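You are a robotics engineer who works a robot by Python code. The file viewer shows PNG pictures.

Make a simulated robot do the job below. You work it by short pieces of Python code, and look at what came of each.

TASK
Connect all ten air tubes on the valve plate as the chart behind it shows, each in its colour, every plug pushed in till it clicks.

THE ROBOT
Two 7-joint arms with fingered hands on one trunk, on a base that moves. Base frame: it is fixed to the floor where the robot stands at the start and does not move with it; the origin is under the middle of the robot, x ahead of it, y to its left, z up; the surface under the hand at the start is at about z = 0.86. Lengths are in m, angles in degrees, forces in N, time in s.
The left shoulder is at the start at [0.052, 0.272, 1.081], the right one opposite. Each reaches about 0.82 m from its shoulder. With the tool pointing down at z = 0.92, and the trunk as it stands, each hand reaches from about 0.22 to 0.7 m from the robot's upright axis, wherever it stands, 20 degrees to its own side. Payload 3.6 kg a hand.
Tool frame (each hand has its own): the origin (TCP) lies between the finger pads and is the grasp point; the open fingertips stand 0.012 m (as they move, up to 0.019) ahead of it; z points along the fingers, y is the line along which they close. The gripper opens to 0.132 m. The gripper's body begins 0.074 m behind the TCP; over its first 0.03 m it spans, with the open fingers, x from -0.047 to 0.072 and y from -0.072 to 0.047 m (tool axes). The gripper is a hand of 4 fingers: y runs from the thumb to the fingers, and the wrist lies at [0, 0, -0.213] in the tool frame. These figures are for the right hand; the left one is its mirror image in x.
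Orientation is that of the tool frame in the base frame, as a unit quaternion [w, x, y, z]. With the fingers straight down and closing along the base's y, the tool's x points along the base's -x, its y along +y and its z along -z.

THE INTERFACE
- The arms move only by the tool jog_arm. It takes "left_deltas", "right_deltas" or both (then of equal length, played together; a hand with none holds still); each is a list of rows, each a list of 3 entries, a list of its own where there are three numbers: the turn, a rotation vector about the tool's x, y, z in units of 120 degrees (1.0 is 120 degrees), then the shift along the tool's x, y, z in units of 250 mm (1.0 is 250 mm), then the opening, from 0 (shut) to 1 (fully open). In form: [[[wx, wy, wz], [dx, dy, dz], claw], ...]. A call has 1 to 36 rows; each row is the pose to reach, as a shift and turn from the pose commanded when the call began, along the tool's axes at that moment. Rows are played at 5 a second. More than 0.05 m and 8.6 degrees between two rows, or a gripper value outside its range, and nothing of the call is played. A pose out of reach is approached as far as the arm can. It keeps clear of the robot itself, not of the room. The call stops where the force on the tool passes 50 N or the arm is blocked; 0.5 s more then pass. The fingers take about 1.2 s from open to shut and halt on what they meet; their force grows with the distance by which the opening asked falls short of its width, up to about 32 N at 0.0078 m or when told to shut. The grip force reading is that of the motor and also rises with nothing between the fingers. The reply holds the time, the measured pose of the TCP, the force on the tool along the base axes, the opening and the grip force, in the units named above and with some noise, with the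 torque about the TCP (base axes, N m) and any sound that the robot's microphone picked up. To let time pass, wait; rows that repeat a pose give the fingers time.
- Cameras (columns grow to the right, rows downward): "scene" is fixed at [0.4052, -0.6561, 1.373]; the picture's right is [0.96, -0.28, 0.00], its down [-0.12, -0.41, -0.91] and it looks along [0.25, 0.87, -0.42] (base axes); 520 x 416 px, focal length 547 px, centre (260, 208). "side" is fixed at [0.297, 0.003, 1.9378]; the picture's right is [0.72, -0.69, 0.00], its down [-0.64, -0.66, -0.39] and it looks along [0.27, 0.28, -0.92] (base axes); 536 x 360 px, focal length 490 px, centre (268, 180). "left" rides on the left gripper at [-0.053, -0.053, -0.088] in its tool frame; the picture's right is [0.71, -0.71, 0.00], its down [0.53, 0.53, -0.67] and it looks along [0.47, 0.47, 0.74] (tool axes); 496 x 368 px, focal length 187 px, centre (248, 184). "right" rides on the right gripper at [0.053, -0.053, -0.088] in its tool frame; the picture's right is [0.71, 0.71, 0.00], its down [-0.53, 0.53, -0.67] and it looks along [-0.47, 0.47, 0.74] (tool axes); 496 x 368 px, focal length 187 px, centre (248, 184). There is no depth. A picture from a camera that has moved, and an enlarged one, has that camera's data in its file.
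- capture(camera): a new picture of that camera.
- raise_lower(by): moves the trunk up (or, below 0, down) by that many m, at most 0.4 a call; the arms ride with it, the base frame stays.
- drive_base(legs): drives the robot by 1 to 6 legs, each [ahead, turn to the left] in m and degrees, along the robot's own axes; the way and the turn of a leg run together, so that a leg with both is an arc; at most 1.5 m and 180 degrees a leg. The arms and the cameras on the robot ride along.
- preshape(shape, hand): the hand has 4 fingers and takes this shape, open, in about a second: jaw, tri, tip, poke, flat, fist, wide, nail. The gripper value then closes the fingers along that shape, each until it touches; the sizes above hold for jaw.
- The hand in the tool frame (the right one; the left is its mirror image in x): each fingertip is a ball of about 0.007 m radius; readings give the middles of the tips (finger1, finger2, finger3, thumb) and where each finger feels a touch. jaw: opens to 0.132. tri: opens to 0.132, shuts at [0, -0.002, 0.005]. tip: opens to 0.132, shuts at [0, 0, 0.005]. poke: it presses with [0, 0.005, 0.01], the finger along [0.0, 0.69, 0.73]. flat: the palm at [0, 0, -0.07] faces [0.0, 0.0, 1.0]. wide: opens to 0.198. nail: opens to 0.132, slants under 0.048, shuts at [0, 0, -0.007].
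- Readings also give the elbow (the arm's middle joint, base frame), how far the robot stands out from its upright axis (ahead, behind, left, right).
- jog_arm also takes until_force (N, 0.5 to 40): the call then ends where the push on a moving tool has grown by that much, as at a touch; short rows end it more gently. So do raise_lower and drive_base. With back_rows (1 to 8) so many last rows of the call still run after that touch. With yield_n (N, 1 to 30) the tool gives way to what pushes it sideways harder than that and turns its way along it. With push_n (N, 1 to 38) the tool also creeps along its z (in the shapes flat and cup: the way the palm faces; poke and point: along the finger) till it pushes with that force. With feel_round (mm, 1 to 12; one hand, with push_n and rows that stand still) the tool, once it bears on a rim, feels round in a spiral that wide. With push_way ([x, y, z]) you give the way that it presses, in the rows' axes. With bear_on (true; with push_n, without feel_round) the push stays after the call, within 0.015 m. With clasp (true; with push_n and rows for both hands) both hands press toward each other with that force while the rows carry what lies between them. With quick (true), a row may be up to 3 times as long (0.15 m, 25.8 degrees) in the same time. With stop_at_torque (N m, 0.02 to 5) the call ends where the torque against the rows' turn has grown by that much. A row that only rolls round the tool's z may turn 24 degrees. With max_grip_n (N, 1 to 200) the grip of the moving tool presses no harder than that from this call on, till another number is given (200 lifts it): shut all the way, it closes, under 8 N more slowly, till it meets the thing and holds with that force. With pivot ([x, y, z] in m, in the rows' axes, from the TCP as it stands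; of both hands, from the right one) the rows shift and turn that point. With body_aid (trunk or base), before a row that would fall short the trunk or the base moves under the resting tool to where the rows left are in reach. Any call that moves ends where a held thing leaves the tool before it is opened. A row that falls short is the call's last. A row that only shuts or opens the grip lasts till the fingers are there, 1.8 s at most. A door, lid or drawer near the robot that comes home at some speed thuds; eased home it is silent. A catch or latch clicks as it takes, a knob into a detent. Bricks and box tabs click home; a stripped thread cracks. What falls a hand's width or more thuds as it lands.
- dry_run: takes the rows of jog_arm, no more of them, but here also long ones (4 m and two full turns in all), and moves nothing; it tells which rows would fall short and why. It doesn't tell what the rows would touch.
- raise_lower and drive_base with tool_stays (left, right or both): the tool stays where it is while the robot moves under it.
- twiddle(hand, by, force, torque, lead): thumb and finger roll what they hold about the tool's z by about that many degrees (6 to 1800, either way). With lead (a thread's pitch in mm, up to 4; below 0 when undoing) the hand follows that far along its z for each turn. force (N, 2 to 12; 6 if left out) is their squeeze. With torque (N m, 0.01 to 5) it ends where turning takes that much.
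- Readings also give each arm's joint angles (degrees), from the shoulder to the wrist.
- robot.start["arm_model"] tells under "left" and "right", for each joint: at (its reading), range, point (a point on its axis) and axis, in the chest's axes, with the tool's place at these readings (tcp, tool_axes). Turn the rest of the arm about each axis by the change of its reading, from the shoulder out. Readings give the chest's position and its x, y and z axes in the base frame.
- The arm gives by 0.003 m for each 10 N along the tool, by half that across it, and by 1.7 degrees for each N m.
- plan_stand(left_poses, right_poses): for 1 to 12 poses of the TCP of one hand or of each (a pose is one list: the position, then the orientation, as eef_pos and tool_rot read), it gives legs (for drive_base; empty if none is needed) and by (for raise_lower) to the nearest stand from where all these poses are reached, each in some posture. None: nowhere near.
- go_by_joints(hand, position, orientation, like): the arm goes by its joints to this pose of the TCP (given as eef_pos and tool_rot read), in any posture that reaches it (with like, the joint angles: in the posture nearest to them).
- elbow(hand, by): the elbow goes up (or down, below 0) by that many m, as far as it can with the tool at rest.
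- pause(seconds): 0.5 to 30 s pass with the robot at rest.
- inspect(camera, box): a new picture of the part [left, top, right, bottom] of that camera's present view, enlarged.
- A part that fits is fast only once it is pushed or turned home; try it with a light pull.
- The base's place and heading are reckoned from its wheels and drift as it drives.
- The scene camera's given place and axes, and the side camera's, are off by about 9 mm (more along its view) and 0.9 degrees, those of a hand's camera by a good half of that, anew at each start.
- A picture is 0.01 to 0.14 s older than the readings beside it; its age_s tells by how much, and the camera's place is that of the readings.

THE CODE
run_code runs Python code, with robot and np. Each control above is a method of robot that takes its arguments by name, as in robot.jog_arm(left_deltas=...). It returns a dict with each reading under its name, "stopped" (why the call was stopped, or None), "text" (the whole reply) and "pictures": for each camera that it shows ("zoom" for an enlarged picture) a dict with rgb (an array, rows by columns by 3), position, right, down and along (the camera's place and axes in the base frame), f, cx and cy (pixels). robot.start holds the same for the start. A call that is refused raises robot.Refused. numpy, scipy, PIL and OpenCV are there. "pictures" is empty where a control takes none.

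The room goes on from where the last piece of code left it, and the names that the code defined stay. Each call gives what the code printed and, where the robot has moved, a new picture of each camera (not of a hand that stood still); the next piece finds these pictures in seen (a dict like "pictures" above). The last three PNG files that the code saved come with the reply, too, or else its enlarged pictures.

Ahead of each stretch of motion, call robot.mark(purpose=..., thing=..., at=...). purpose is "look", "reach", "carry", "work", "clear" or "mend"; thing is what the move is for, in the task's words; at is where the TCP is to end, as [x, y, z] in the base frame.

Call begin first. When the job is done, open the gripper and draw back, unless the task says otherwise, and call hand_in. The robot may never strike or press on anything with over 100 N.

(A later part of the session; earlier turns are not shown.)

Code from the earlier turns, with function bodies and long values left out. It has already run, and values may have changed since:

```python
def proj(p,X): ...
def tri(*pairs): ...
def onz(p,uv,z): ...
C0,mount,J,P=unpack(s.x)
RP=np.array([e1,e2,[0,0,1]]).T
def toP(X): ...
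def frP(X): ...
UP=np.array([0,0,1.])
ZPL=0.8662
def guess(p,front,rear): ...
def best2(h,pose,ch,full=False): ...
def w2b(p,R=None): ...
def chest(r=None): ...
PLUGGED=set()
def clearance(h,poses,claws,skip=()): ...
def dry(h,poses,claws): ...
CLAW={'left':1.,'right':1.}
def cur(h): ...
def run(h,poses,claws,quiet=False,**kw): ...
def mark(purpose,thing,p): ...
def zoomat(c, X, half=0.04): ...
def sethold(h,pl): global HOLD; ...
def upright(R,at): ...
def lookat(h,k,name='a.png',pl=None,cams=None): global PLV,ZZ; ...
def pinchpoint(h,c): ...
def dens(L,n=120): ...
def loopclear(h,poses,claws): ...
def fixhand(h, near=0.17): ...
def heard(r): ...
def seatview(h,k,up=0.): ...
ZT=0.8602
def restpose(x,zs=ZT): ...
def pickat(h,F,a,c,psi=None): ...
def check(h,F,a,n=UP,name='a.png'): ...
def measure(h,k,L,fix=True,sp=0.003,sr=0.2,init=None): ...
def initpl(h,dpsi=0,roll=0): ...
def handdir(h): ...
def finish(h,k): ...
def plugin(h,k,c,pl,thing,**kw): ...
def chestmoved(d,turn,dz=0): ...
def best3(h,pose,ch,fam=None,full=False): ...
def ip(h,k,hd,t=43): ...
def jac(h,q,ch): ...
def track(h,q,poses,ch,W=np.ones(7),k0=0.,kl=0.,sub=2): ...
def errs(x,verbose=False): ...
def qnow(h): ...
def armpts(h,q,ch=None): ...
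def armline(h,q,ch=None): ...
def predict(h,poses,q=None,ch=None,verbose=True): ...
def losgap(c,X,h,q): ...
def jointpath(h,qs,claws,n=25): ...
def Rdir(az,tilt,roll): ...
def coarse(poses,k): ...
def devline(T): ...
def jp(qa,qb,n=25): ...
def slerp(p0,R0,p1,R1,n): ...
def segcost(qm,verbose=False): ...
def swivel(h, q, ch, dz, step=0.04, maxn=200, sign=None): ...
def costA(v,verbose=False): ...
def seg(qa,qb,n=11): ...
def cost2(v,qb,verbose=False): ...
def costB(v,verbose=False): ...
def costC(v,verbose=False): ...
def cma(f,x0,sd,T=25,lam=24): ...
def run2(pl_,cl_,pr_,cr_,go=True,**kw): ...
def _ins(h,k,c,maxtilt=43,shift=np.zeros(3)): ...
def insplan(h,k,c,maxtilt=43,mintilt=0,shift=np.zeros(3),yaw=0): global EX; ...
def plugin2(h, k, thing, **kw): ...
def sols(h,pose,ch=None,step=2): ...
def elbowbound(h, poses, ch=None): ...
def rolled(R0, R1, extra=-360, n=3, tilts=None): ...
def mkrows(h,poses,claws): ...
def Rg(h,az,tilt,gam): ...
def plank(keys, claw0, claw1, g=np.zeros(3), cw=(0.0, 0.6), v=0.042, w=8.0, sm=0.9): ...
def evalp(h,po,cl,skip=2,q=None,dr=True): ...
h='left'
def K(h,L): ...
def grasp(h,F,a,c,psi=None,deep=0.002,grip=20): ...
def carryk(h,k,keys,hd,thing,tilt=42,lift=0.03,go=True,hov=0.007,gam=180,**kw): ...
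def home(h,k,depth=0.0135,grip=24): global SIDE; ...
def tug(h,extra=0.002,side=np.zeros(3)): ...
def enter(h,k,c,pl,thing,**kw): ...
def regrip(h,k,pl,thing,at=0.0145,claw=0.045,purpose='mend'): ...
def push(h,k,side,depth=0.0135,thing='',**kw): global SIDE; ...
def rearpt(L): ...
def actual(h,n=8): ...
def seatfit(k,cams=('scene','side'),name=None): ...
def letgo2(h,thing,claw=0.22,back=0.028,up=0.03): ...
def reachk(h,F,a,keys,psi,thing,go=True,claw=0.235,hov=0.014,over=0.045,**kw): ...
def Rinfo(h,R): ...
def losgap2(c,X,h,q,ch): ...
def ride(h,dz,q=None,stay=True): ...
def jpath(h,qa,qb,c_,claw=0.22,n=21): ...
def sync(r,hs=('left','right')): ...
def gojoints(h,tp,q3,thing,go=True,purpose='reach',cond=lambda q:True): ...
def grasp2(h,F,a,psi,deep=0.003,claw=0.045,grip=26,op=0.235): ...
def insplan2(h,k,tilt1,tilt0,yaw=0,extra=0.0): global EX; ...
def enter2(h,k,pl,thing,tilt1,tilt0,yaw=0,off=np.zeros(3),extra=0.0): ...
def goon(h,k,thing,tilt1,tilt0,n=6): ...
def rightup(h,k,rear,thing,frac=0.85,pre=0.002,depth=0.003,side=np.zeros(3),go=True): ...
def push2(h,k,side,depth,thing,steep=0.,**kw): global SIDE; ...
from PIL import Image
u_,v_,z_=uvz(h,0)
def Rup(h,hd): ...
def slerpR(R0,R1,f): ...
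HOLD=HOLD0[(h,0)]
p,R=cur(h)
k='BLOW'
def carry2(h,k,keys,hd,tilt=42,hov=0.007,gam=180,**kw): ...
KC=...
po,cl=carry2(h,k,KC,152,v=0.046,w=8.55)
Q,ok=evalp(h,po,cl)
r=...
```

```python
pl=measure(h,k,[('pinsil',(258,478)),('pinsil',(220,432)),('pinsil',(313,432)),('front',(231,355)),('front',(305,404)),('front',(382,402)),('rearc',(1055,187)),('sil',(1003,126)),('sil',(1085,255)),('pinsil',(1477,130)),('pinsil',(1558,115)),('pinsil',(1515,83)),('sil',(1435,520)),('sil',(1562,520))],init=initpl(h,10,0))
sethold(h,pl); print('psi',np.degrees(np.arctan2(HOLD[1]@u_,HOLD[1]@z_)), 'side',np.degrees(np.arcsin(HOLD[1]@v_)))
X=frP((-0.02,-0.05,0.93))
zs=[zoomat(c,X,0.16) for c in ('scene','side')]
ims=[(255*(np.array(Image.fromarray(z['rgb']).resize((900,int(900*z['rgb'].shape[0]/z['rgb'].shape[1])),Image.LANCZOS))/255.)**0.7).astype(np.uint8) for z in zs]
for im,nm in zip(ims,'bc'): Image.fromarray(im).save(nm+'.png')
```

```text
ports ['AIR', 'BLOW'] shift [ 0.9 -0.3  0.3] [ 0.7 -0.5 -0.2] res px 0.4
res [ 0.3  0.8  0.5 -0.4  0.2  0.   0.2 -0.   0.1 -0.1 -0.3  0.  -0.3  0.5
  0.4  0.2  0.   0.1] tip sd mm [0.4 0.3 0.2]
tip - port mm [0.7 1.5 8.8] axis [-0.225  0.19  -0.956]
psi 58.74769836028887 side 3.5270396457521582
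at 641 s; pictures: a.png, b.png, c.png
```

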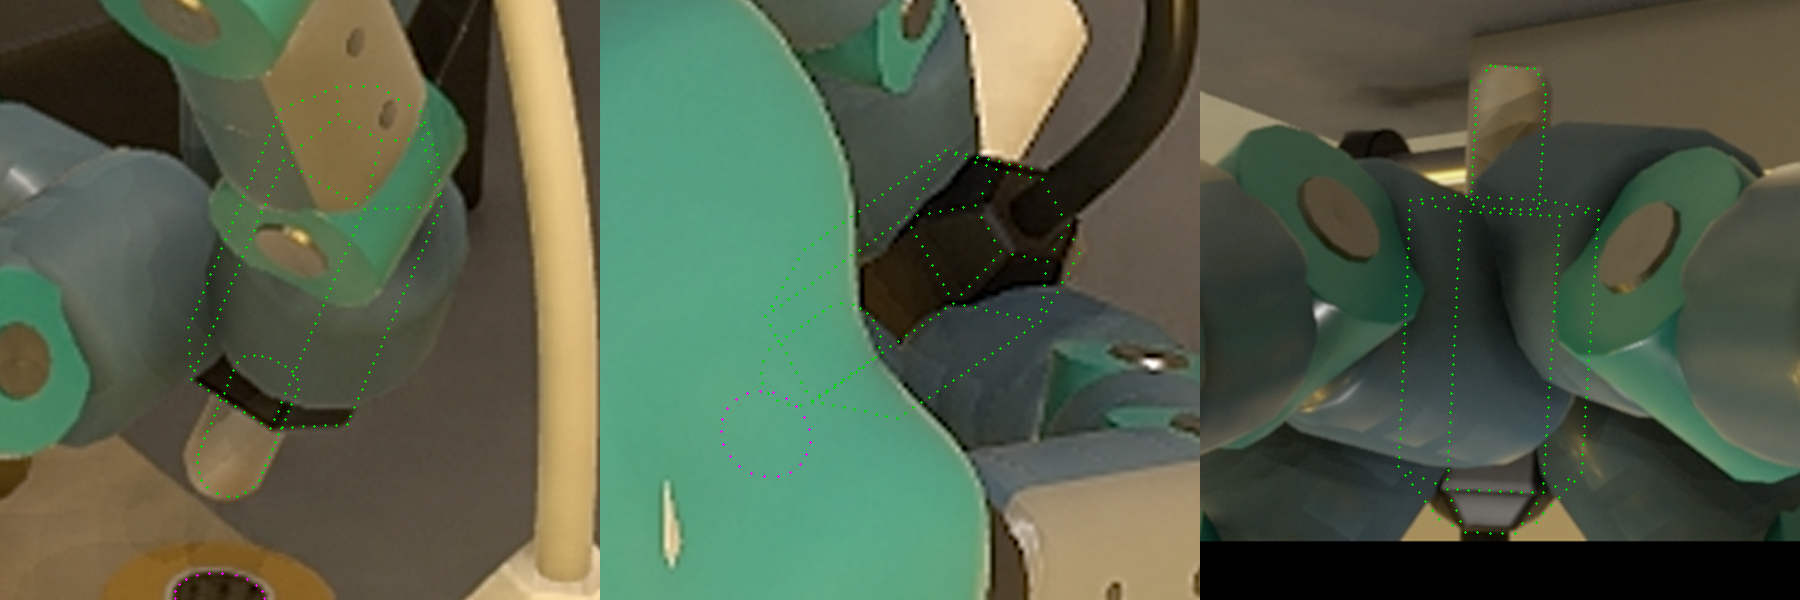

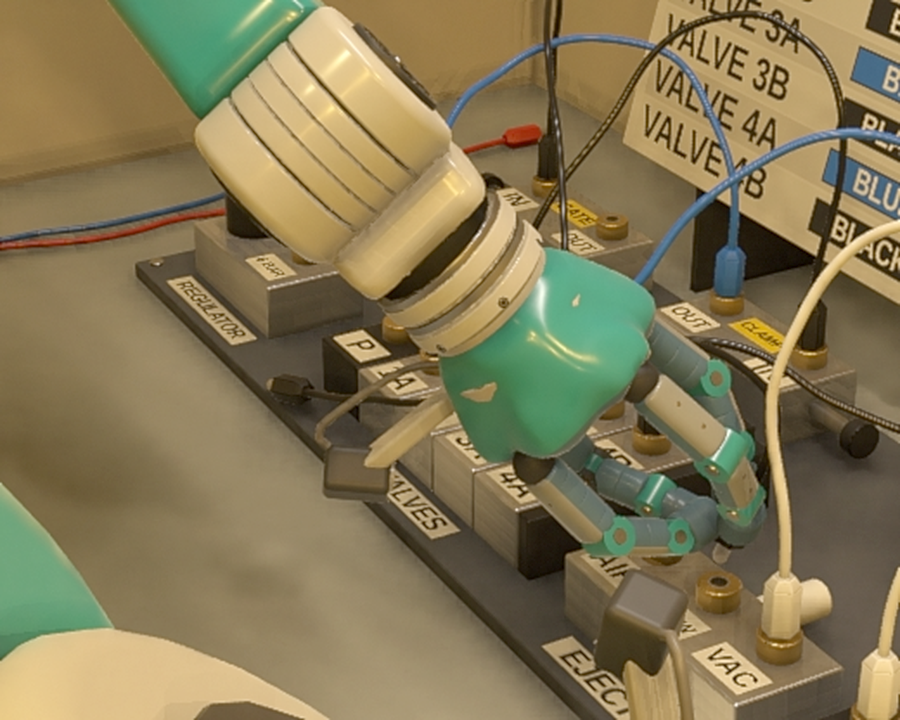

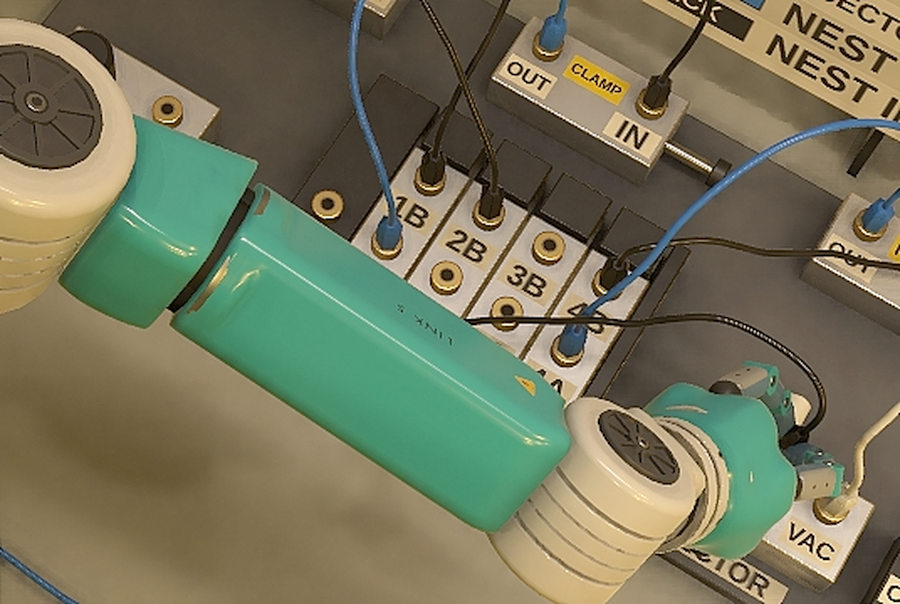

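```python
gp_,m_=pinchpoint(h,0); Lp=np.linalg.norm(HOLD[0]-gp_); print(Lp,gp_.round(4),m_.round(4),Rinfo(h,upright(cur(h)[1],HOLD[1])))
for hd in (150,160,170):
  for t in (46,50,54,58):
    R1=Rg(h,hd-180,t,180); pp=(P[k]+(Lp-0.010)*UP-R1@gp_,R1); print(hd,t,clearance(h,[pp],[0],skip=(k,)),'|',loopclear(h,[pp],[0]))
Ff,yw=guess(zs[0],np.array([272,385])*zs[0]['rgb'].shape[1]/900,np.array([312,392])*zs[0]['rgb'].shape[1]/900); print(toP(Ff),ZPL,ZT)
for z in (0.866,0.876,0.885): print(toP(onz(zs[0],np.array([290,389])*zs[0]['rgb'].shape[1]/900,z)))
```

```text
0.02247894067998116 [0.0083 0.0078 0.0071] [0.0062 0.0062 0.003 ] [-31.  59. 176.]
150 46 tip 4 BLOW@0, dip 6 block@0, mid 8 block@0, pip 10 block@0 | loops clear
150 50 tip 3 BLOW@0, dip 4 block@0, mid 5 block@0, pip 6 block@0 | loops clear
150 54 tip 2 BLOW@0, dip 2 block@0, mid 2 block@0, pip 2 block@0 | loops clear
150 58 pip -2 block@0, mid -1 block@0, dip -0 block@0, tip 1 BLOW@0, prox 18 block@0 | loops clear
160 46 tip 4 BLOW@0, dip 6 block@0, mid 8 block@0, pip 14 block@0 | white loop 18 pip@0
160 50 tip 3 BLOW@0, dip 4 block@0, mid 5 block@0, pip 10 block@0 | loops clear
160 54 tip 2 BLOW@0, dip 2 block@0, mid 2 block@0, pip 7 block@0 | loops clear
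160 58 mid -1 block@0, dip -0 block@0, tip 1 BLOW@0, pip 4 block@0 | loops clear
170 46 tip 4 BLOW@0, dip 6 block@0, mid 10 block@0, pip 19 block@0 | white loop 12 pip@0
170 50 tip 3 BLOW@0, dip 4 block@0, mid 7 block@0, pip 16 block@0 | white loop 15 pip@0
170 54 tip 2 BLOW@0, dip 2 block@0, mid 4 block@0, pip 13 block@0 | white loop 18 pip@0
170 58 dip -0 block@0, tip 1 BLOW@0, mid 1 block@0, pip 11 block@0 | loops clear
[-0.051101    0.08419489  0.8662    ] 0.8662 0.8602
[-0.04424133  0.07538323  0.866     ]
[-0.05195472  0.05760525  0.876     ]
[-0.05889676  0.04160507  0.885     ]
at 641 s; pictures: none, as the robot has not moved
```

```python
pa,Ra=actual(h); print('actual-cmd',((pa-cur(h)[0])@RP*1000).round(1))
r=enter2(h,k,pl,'black tube plug into EJECTOR BLOW',50,52,yaw=8); pa,Ra=actual(h); print('actual-cmd',((pa-cur(h)[0])@RP*1000).round(1))
```

```text
actual-cmd [ 1.4 -1.2 -1. ]
lever 0.0225 hand tilt 58.8 left to the hole 8.8
13 seated: tip 2 BLOW@13, dip 3 block@13, mid 4 block@13, pip 9 block@13 | white loop 10 pip@0 | every row is in reach
t 647.0 stop None | F [ 5.  -2.8  6.5] w 0.0188 grip 26.1 | q [59.0, 8.1, -88.4, 76.5, 5.6, -60.2, 48.8] elbow [-0.2   0.1   1.16]
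   > left_touch: [-, [0.0036, 0.0107, 0.008], [0.0118, 0.003, 0.0076], -]
   > left joints allow a turn about the tool's z of: [120.0, -120.0]
   cmd-aim mm [ 0.1 -0.  -0.2] read-cmd [ 2.  -2.1  2.6]
F toward hand -5.7, sideways 0.7
actual-cmd [4.  0.3 2.6]
at 650 s; pictures: scene, left, side, a.png
```

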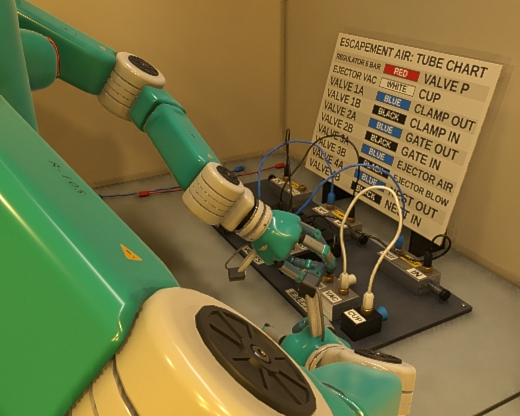

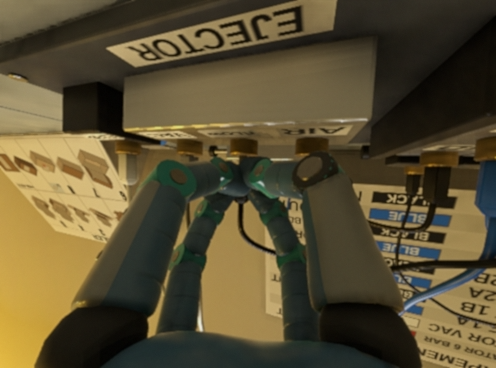

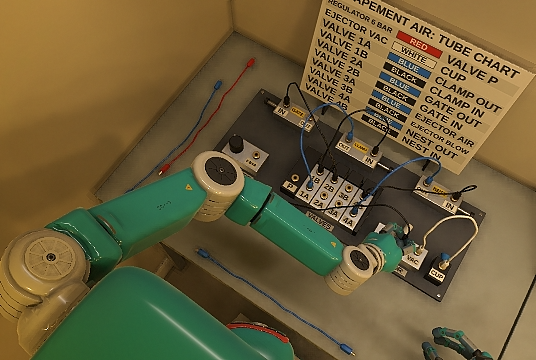

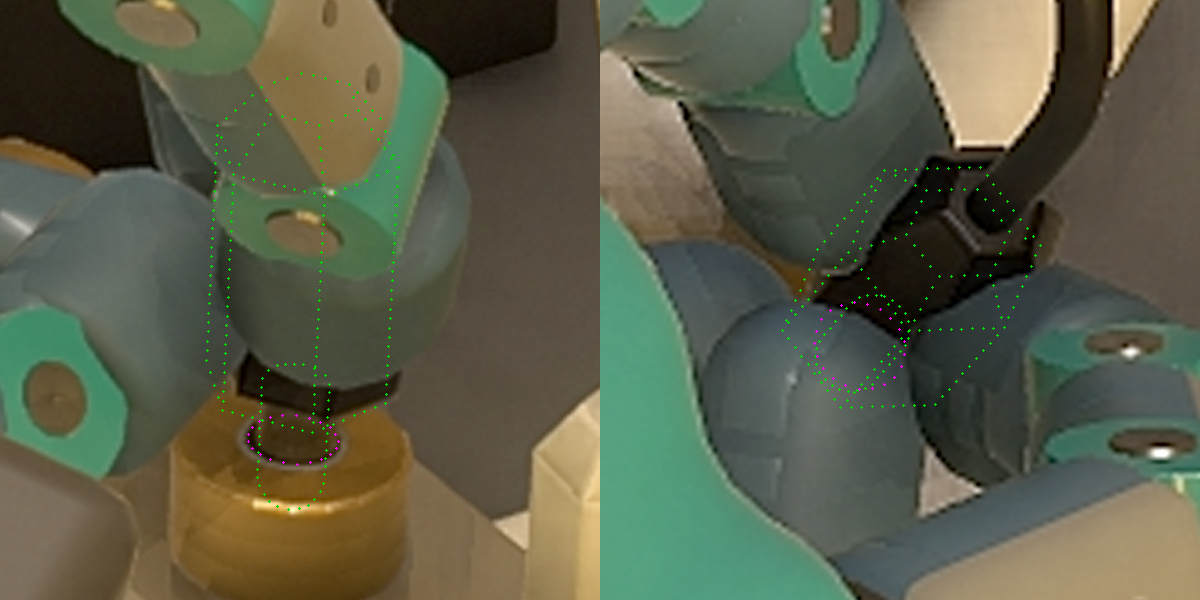

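```python
CLAW[h]=0; r=push2(h,k,0.0002*handdir(h),0.0125,'black tube plug into EJECTOR BLOW',0,max_grip_n=200); seatview(h,k)
```

```text
t 652.2 stop None | F [ 1.5  0.1 14.5] w 0.0151 grip 32.2 | q [58.1, 7.3, -88.7, 74.7, 4.1, -59.2, 49.3] elbow [-0.2   0.1   1.16]
   > left_touch: [-, [0.0025, 0.0114, 0.0077], [0.0116, 0.0031, 0.0063], -]
   > left joints allow a turn about the tool's z of: [110.0, -110.0]
   > heard: snap
   cmd-aim mm [ 0.1  0.1 -0. ] read-cmd [ 2.4 -1.6  7.7]
   tips [[0.016, -0.0002, -0.0164], [-0.0002, 0.0121, 0.0029], [0.0123, -0.0001, 0.0033], [0.0, 0.0002, -0.004]] F toward hand -1.3
at 652 s; pictures: scene, left, side, a.png
```

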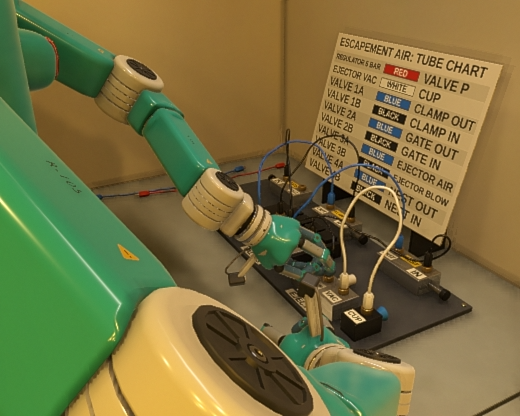

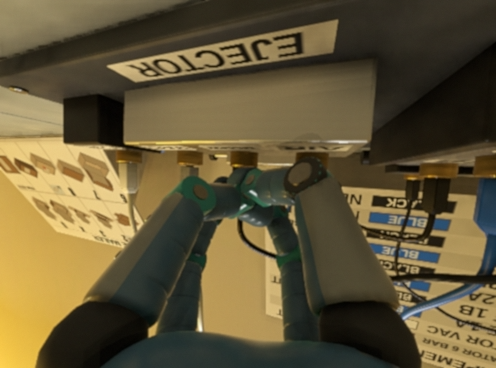

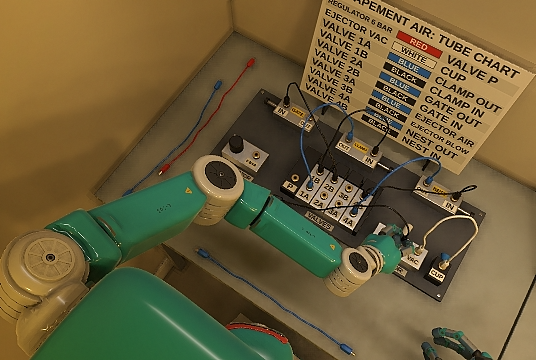

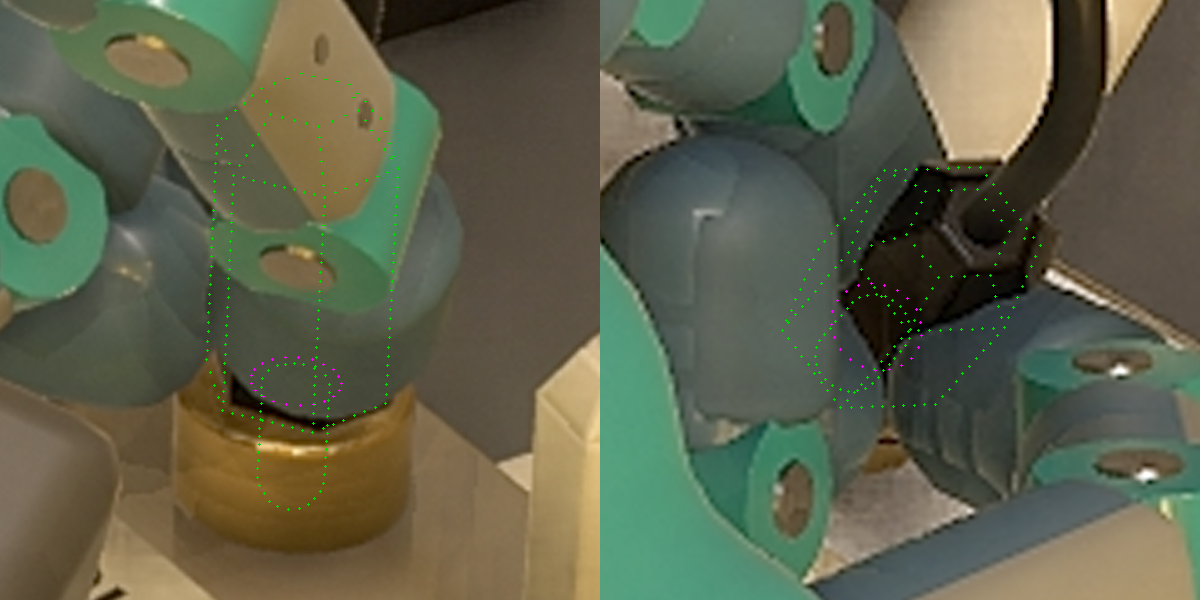

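```python
PLUGGED.add('BLOW'); r=letgo2(h,'black tube at EJECTOR BLOW',back=0.035,up=0.04); print(r['left_fingertips']); seatfit('BLOW',name='a.png')
def wide(X,half=0.16,cams=('scene','side'),names='bc'):
    global zs
    zs=[zoomat(c,X,half) for c in cams]
    for z,nm in zip(zs,names):
        z['k']=z['rgb'].shape[1]/900; Image.fromarray((255*(np.array(Image.fromarray(z['rgb']).resize((900,int(z['rgb'].shape[0]/z['k'])),Image.LANCZOS))/255.)**0.7).astype(np.uint8)).save(nm+'.png')
wide(frP((-0.02,-0.08,0.92)))
```

```text
t 654.6 stop None | F [ 0.5  0.2 -0.7] w 0.0302 grip 0.0 | q [59.7, 12.8, -88.0, 91.0, 6.8, -70.0, 49.1] elbow [-0.19  0.13  1.17]
   > left joints allow a turn about the tool's z of: [120.0, -140.0]
   cmd-aim mm [-0.1  0.1  0.3] read-cmd [-0.5 -0.1 -0.4]
[[-0.0208, 0.0001, 0.0057], [0.0008, 0.0211, 0.005], [0.022, -0.0003, 0.0046], [0.0002, -0.0217, 0.0055]]
BLOW height mm 0.13 lean deg [ 1.7 -1.9] off [0.23 0.11] score 0.50
at 655 s; pictures: scene, left, side, a.png, b.png, c.png
```

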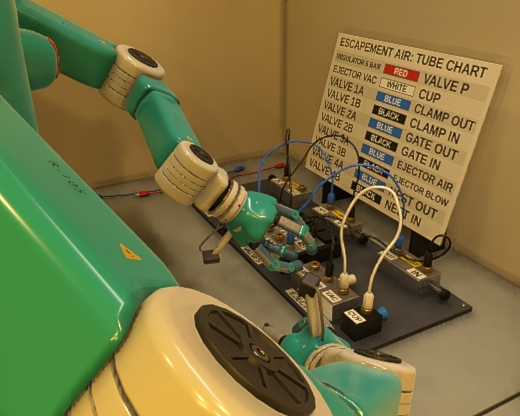

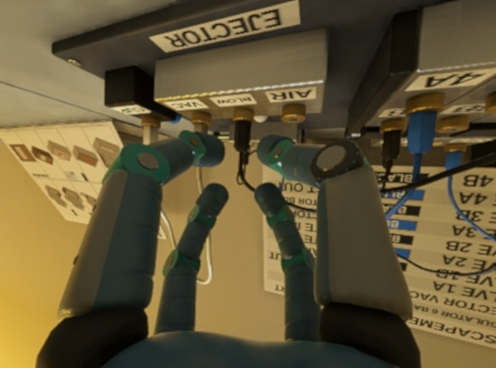

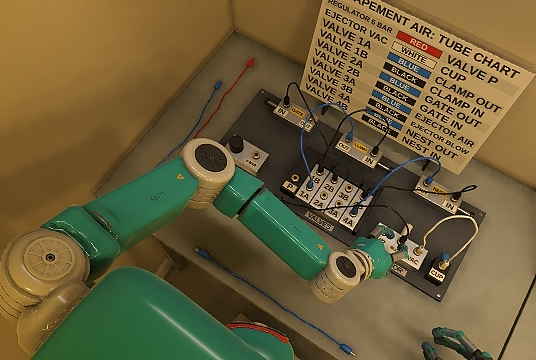

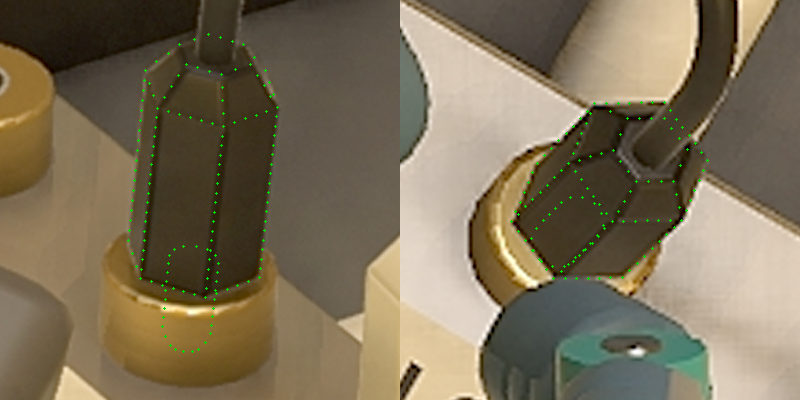

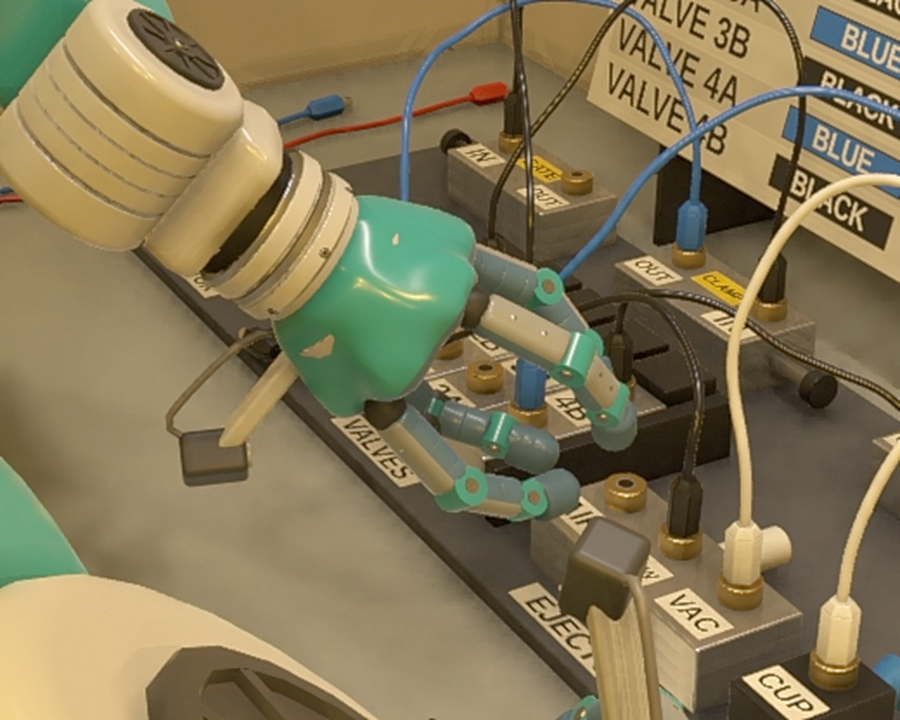

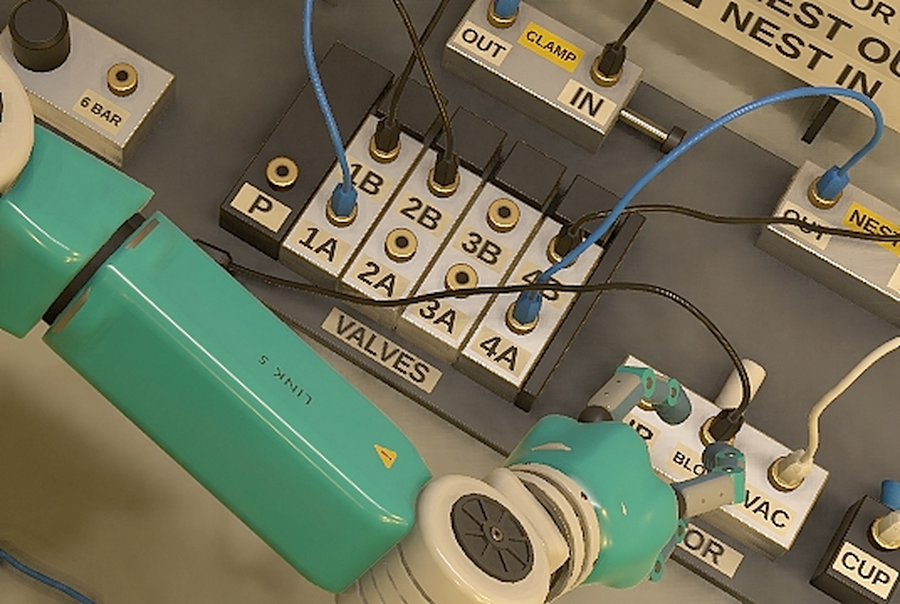

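```python
zS=zs[1]; zC=zs[0]
for uv in ((232,266),(200,244)): print(toP(onz(zS,np.array(uv)*zS['k'],0.8765)).round(4))
X=onz(zS,np.array((215,255))*zS['k'],0.8765)
Z2=[zoomat(c,X,0.035) for c in ('scene','side')]
Image.fromarray(np.hstack([(255*(np.array(Image.fromarray(z['rgb']).resize((int(600*z['rgb'].shape[1]/z['rgb'].shape[0]),600),Image.LANCZOS))/255.)**0.6).astype(np.uint8) for z in Z2])).save('a.png')
for uv in ((300,287),(350,299),(400,302),(450,294),(500,289),(540,287)):
    print(uv,[toP(onz(zS,np.array(uv)*zS['k'],z)).round(3).tolist() for z in (0.89,0.91,0.93)])
for uv in ((219,217),(272,260),(397,326)): print('block edge',toP(onz(zS,np.array(uv)*zS['k'],0.90)).round(4))
```

```text
[-0.0516  0.0381  0.8765]
[-0.0503  0.0603  0.8765]
(300, 287) [[-0.046, -0.002, 0.89], [-0.053, -0.005, 0.91], [-0.06, -0.009, 0.93]]
(350, 299) [[-0.037, -0.029, 0.89], [-0.044, -0.032, 0.91], [-0.051, -0.034, 0.93]]
(400, 302) [[-0.023, -0.053, 0.89], [-0.03, -0.055, 0.91], [-0.038, -0.057, 0.93]]
(450, 294) [[-0.004, -0.073, 0.89], [-0.012, -0.075, 0.91], [-0.019, -0.077, 0.93]]
(500, 289) [[0.013, -0.095, 0.89], [0.006, -0.096, 0.91], [-0.002, -0.097, 0.93]]
(540, 287) [[0.027, -0.113, 0.89], [0.018, -0.114, 0.91], [0.01, -0.115, 0.93]]
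block edge [-0.0389  0.0553  0.9   ]
block edge [-0.0444  0.0172  0.9   ]
block edge [-0.0395 -0.0596  0.9   ]
at 655 s; pictures: a.png
```

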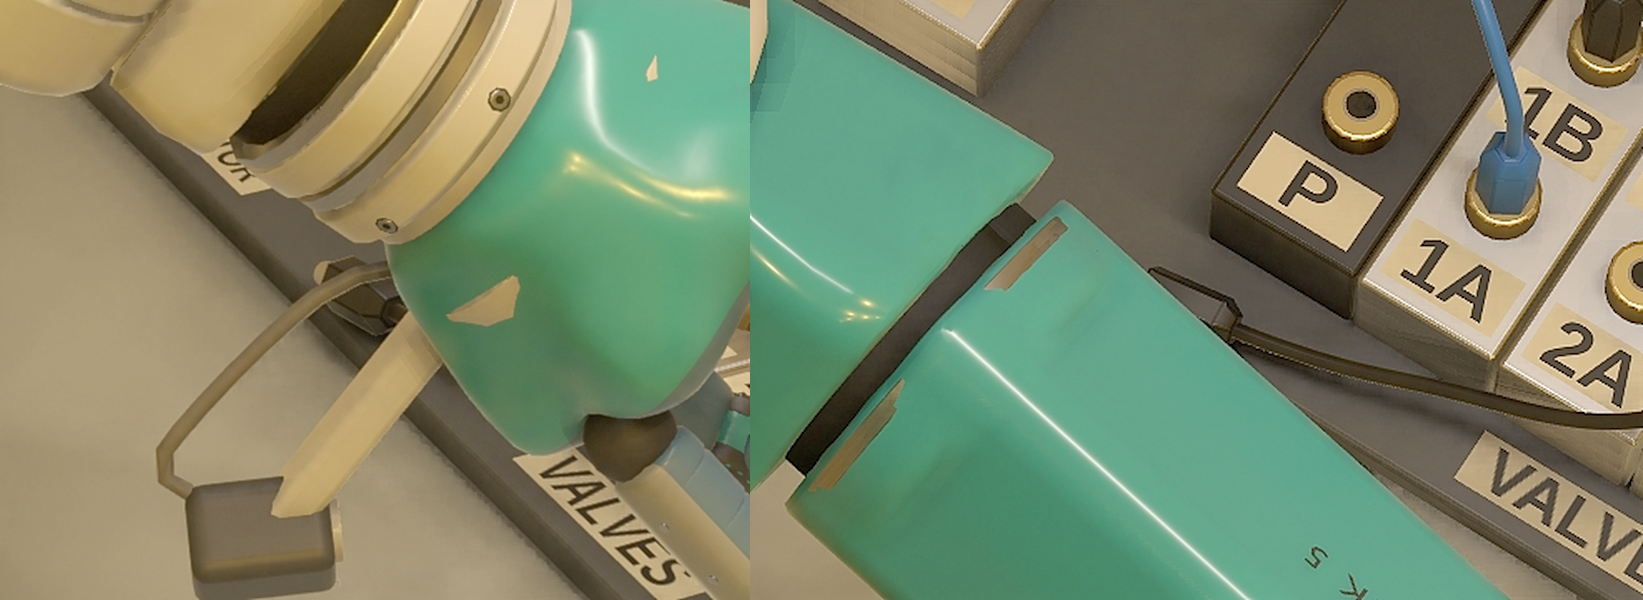

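```python
zS0=zS; TUBE_S=np.array([(232,266),(265,279),(300,287),(350,299),(375,302),(400,302),(425,299),(450,294),(475,291),(500,289),(540,287),(600,286),(650,288)])*zS['k']
Rt=Rg(h,122-180,18,180); Gt=frP((-0.021,-0.069,0.919)); pt=Gt-0.0015*Rt[:,2]
print(toP(cur(h)[0]).round(3),Rinfo(h,cur(h)[1]),clearance(h,[(pt,Rt)],[0.2]),loopclear(h,[(pt,Rt)],[0.2]),best2(h,w2b(pt,Rt),chest(),True))
po,cl=plank([cur(h)]+K(h,[(-0.065,-0.15,0.985,-35,32,180),(-0.045,-0.08,0.98,-54,20,180)])+[(pt+0.028*UP,Rt)],0.22,0.2); Q,ok=evalp(h,po,cl,0)
```

```text
[-0.045 -0.214  0.956] [-23.  50. 176.] tip 4 3A@0, dip 5 2A@0, pip 7 1A@0, mid 14 1A@0 1A loop 17 pip@0 (57, array([ 63,  34, -84,  87,  66, -53, -30]), array([-0.18,  0.23,  1.23]))
10 rows, step [0.022 6.432] clear | 1A loop 18 pip@9
   model: end q [74, 37, -94, 90, 73, -47, -25] elbow [-0.15  0.23  1.28] maxY 0.234 minZ 1.179 margin 38 minq2 15 err 0.0 other arm 0.21 forearm-loop 0.121 1A
   elbow bound Y 0.248@7 | every row is in reach
at 655 s; pictures: scene, side
```

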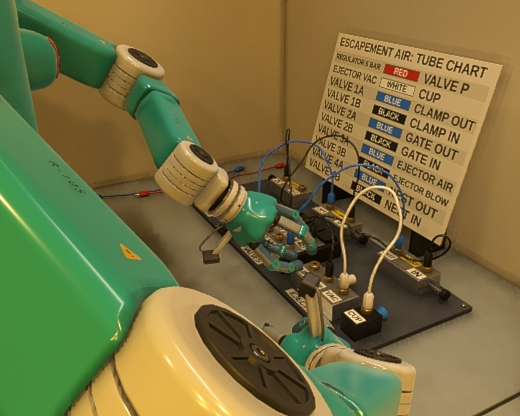

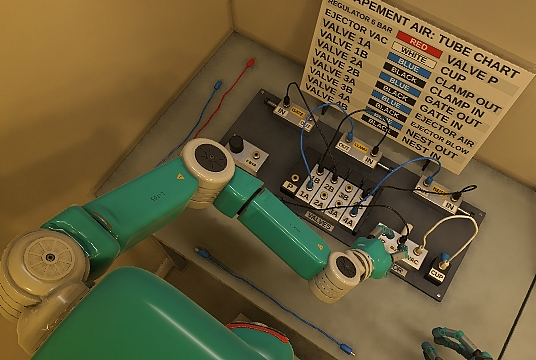

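```python
mark('reach','black tube of BLOW, to free its plug from beside the valve block',pt); r=run(h,po,cl); wide(frP((-0.025,-0.04,0.91)),0.09,('scene',h),'bc')
```

```text
t 657.1 stop None | F [-0.2  0.5  0.5] w 0.027 grip 0.2 | q [74.1, 37.0, -94.6, 90.6, 73.1, -46.7, -24.6] elbow [-0.16  0.23  1.28]
   > left joints allow a turn about the tool's z of: [150.0, -250.0]
   cmd-aim mm [ 0.1 -0.1 -0.2] read-cmd [-0.5  1.2 -0.4]
at 657 s; pictures: scene, left, side, b.png, c.png
```

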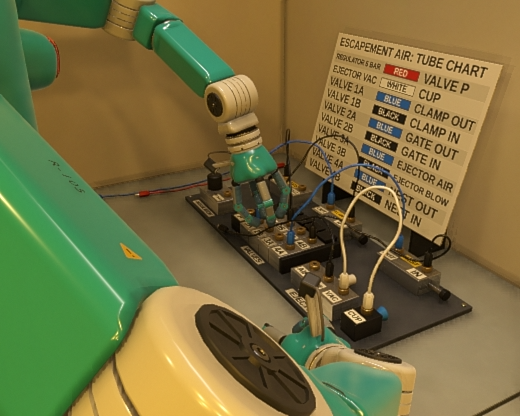

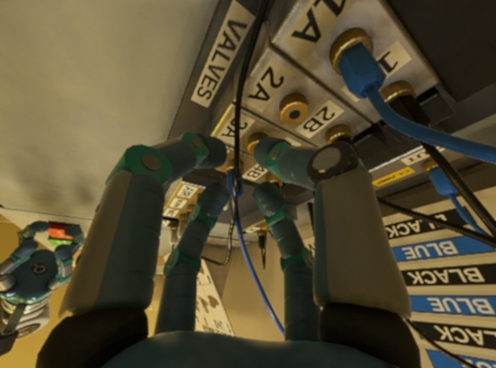

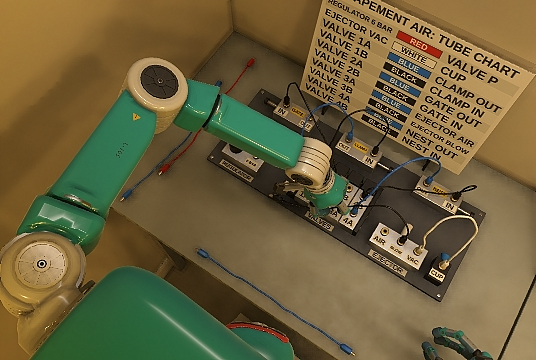

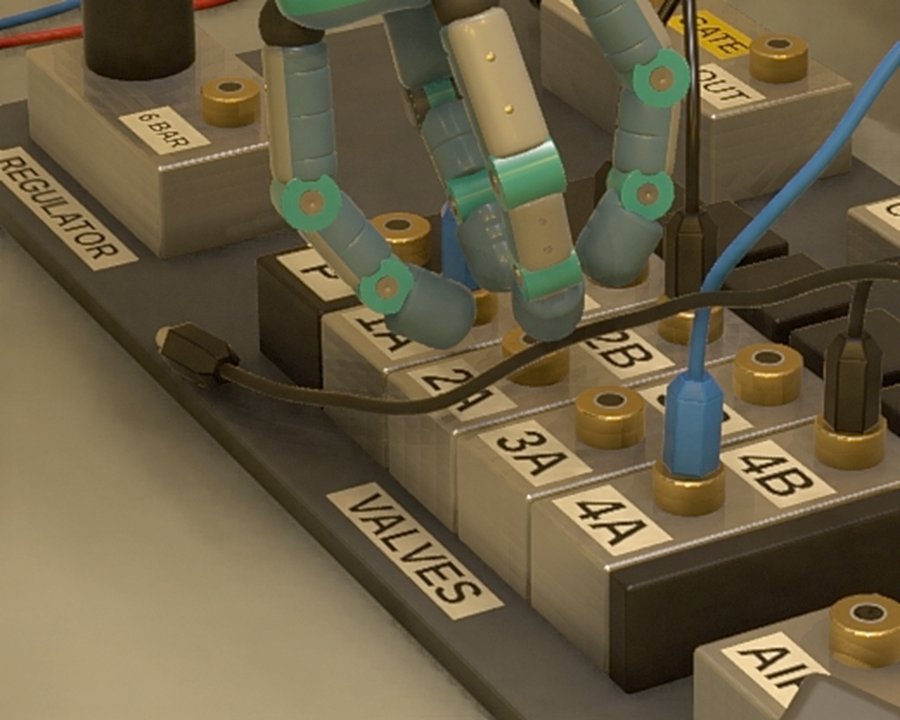

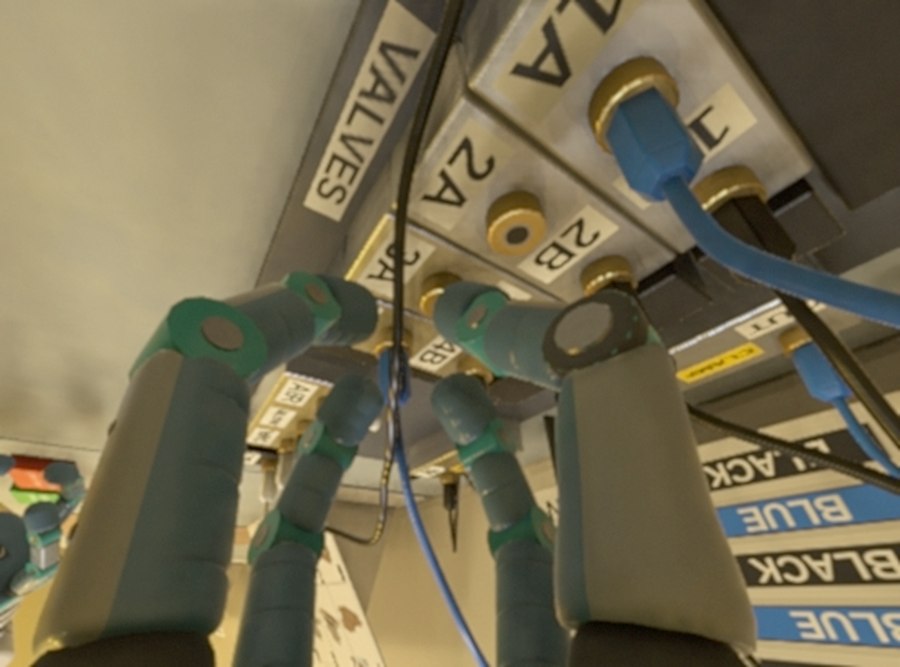

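```python
A=np.array([(222,372),(270,388),(320,399),(370,406),(420,407),(450,400),(480,382),(520,360),(570,336),(620,318),(680,303),(760,294),(820,281)])*zs[0]['k']
B=dens(TUBE_S,200); out=[]
for a_ in A:
    T=[tri((zs[0],a_),(zS0,b_)) for b_ in B]; i=int(np.argmin([t[1] for t in T])); out.append(T[i][0]); print(toP(T[i][0]).round(4),round(float(T[i][1]),5))
TUBE=np.array(out)
print([ (proj(zs[1],x)/zs[1]['k']).round().tolist() for x in TUBE[3:11]])
```

```text
[-0.0533  0.0378  0.879 ] 0.00084
[-0.0498  0.017   0.8825] 7e-05
[-0.0446 -0.0025  0.887 ] 6e-05
[-0.0402 -0.0233  0.8935] 0.0001
[-0.0351 -0.0411  0.9002] 0.0
[-0.0315 -0.0505  0.9056] 3e-05
[-0.028  -0.0604  0.9144] 0.00022
[-0.0226 -0.0707  0.9237] 8e-05
[-0.0157 -0.0832  0.9342] 0.00013
[-0.0093 -0.0961  0.9431] 0.00016
[-0.0018 -0.1117  0.9522] 2e-05
[ 0.0079 -0.131   0.9606] 8e-05
[ 0.0143 -0.1466  0.9692] 3e-05
[[437.0, 71.0], [416.0, 160.0], [410.0, 205.0], [403.0, 254.0], [401.0, 304.0], [399.0, 357.0], [396.0, 400.0], [393.0, 442.0]]
at 657 s; pictures: none, as the robot has not moved
```

```python
Gt=TUBE[7]*0.8+TUBE[8]*0.2; Rt=Rg(h,119-180,27,180); pt=Gt-0.001*Rt[:,2]; print(toP(Gt).round(4),clearance(h,[(pt,Rt)],[0.2]),loopclear(h,[(pt,Rt)],[0.2]))
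p,R=cur(h); po=[(p+(pt-p)*f,slerpR(R,Rt,g)) for f,g in((0.15,0.3),(0.45,0.7),(0.8,0.95),(1,1),(1,1),(1,1))]; cl=[0.2,0.2,0.2,0.17,0.09,0.045]
print(dry(h,po,cl)); mark('reach','black tube of BLOW, to free its plug from beside the valve block',pt); r=run(h,po,cl,max_grip_n=10); print(r['left_fingertips'])
wide(Gt,0.04,('scene',h),'bc')
```

```text
[-0.0212 -0.0732  0.9258] dip 6 2A@0, pip 8 1A@0, tip 9 block@0, mid 16 2A@0 1A loop 17 pip@0
every row is in reach
t 659.4 stop None | F [-0.4 -0.2 -0.2] w 0.009 grip 9.9 | q [68.4, 38.7, -94.1, 91.4, 64.8, -36.6, -25.4] elbow [-0.17  0.25  1.26]
   > left_mean force: [-0.15, -0.22, -0.04]
   > right_mean force: [-0.18, 0.1, 0.35]
   > left joints allow a turn about the tool's z of: [300.0, -250.0]
   cmd-aim mm [-0.1  0.   0.1] read-cmd [ 0.3  0.3 -0.7]
[[-0.008, 0.0, 0.0034], [0.0001, 0.0078, 0.0033], [0.0079, 0.0003, 0.0027], [0.0, -0.0091, 0.0045]]
at 660 s; pictures: scene, left, side, b.png, c.png
```

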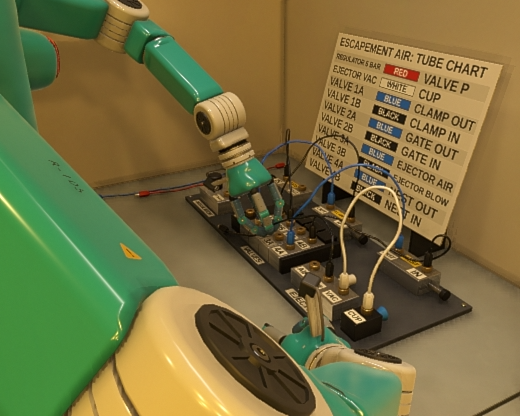

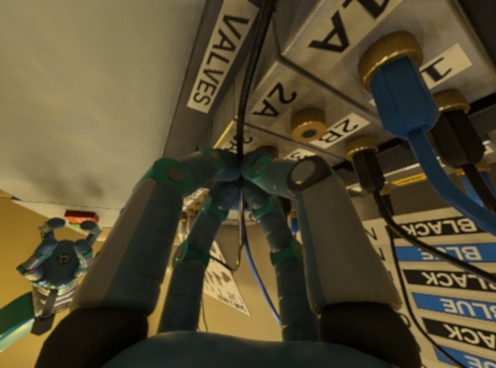

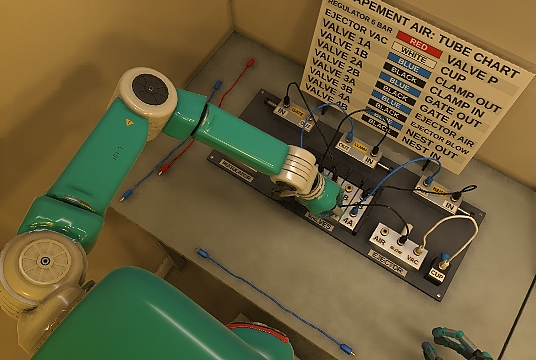

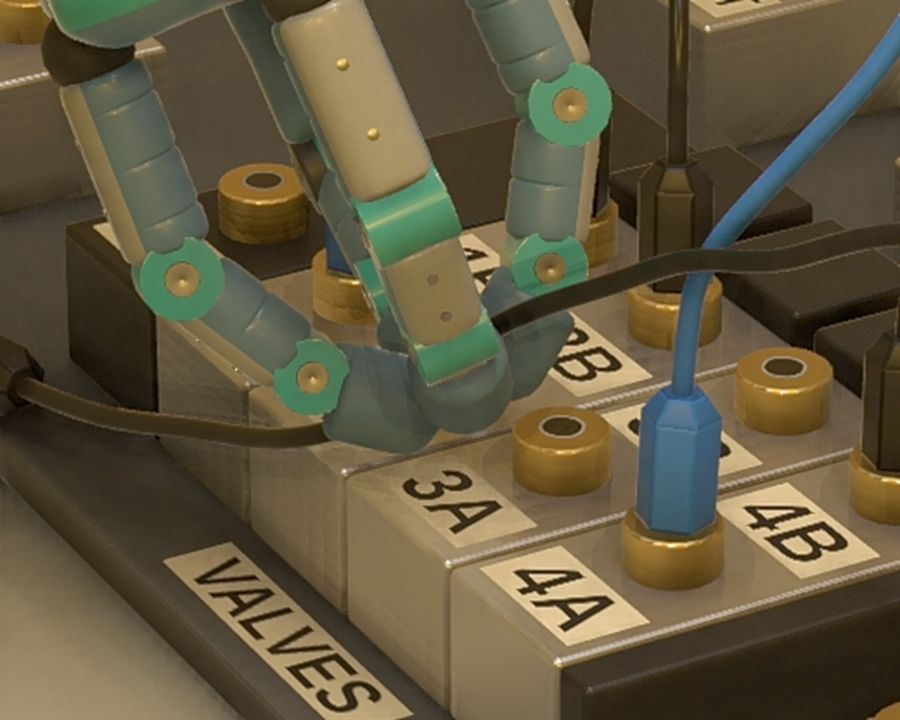

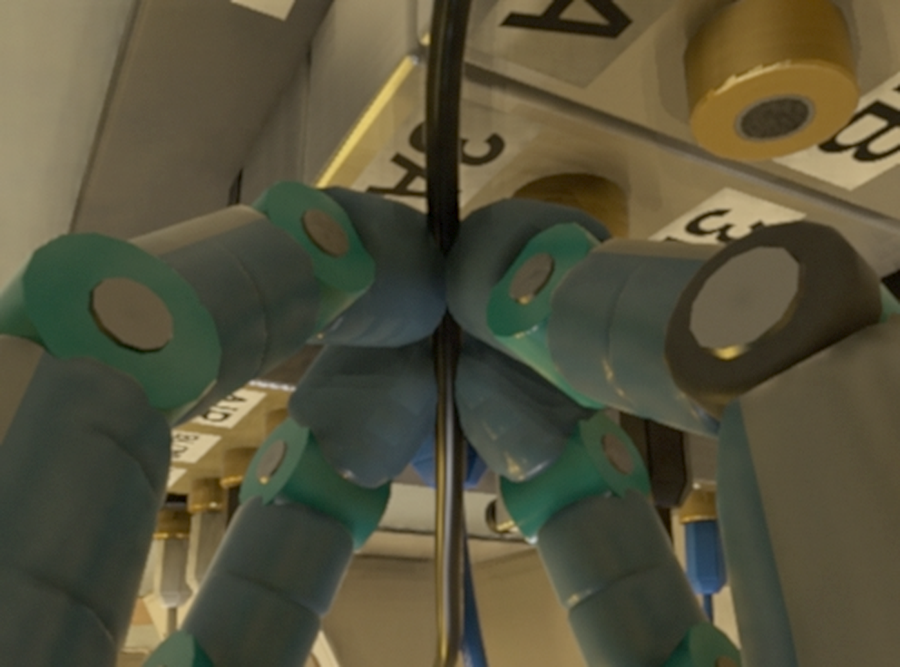

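```python
po,cl=plank([cur(h)]+K(h,[(-0.028,-0.075,0.948,-61,22,180),(-0.075,-0.083,0.945,-61,16,180),(-0.112,-0.088,0.925,-62,16,180),(-0.117,-0.088,0.905,-62,16,180)]),CLAW[h],CLAW[h],v=0.025); Q,ok=evalp(h,po,cl,0)
if ok:
    mark('carry','free end of the black tube, onto the open table',po[-1][0]); r=run(h,po,cl); wide(frP((-0.09,-0.06,0.9)),0.14,('scene',h),'bc')
```

```text
7 rows, step [0.025 3.822] pip 18 1A@0 | loops clear
   model: end q [69, 33, -99, 102, 56, -50, -8] elbow [-0.16  0.22  1.25] maxY 0.242 minZ 1.249 margin 41 minq2 33 err 0.0 other arm 0.30 forearm-loop 0.113 1A
   elbow bound Y 0.256@0 | every row is in reach
t 661.7 stop None | F [ 0.4 -0.2 -0.2] w 0.0087 grip 10.2 | q [69.0, 33.1, -98.4, 102.4, 55.8, -50.6, -7.8] elbow [-0.17  0.22  1.25]
   > left joints allow a turn about the tool's z of: [250.0, -250.0]
   cmd-aim mm [-0. -0.  0.] read-cmd [-1.4 -1.3 -0.4]
at 662 s; pictures: scene, left, side, b.png, c.png
```

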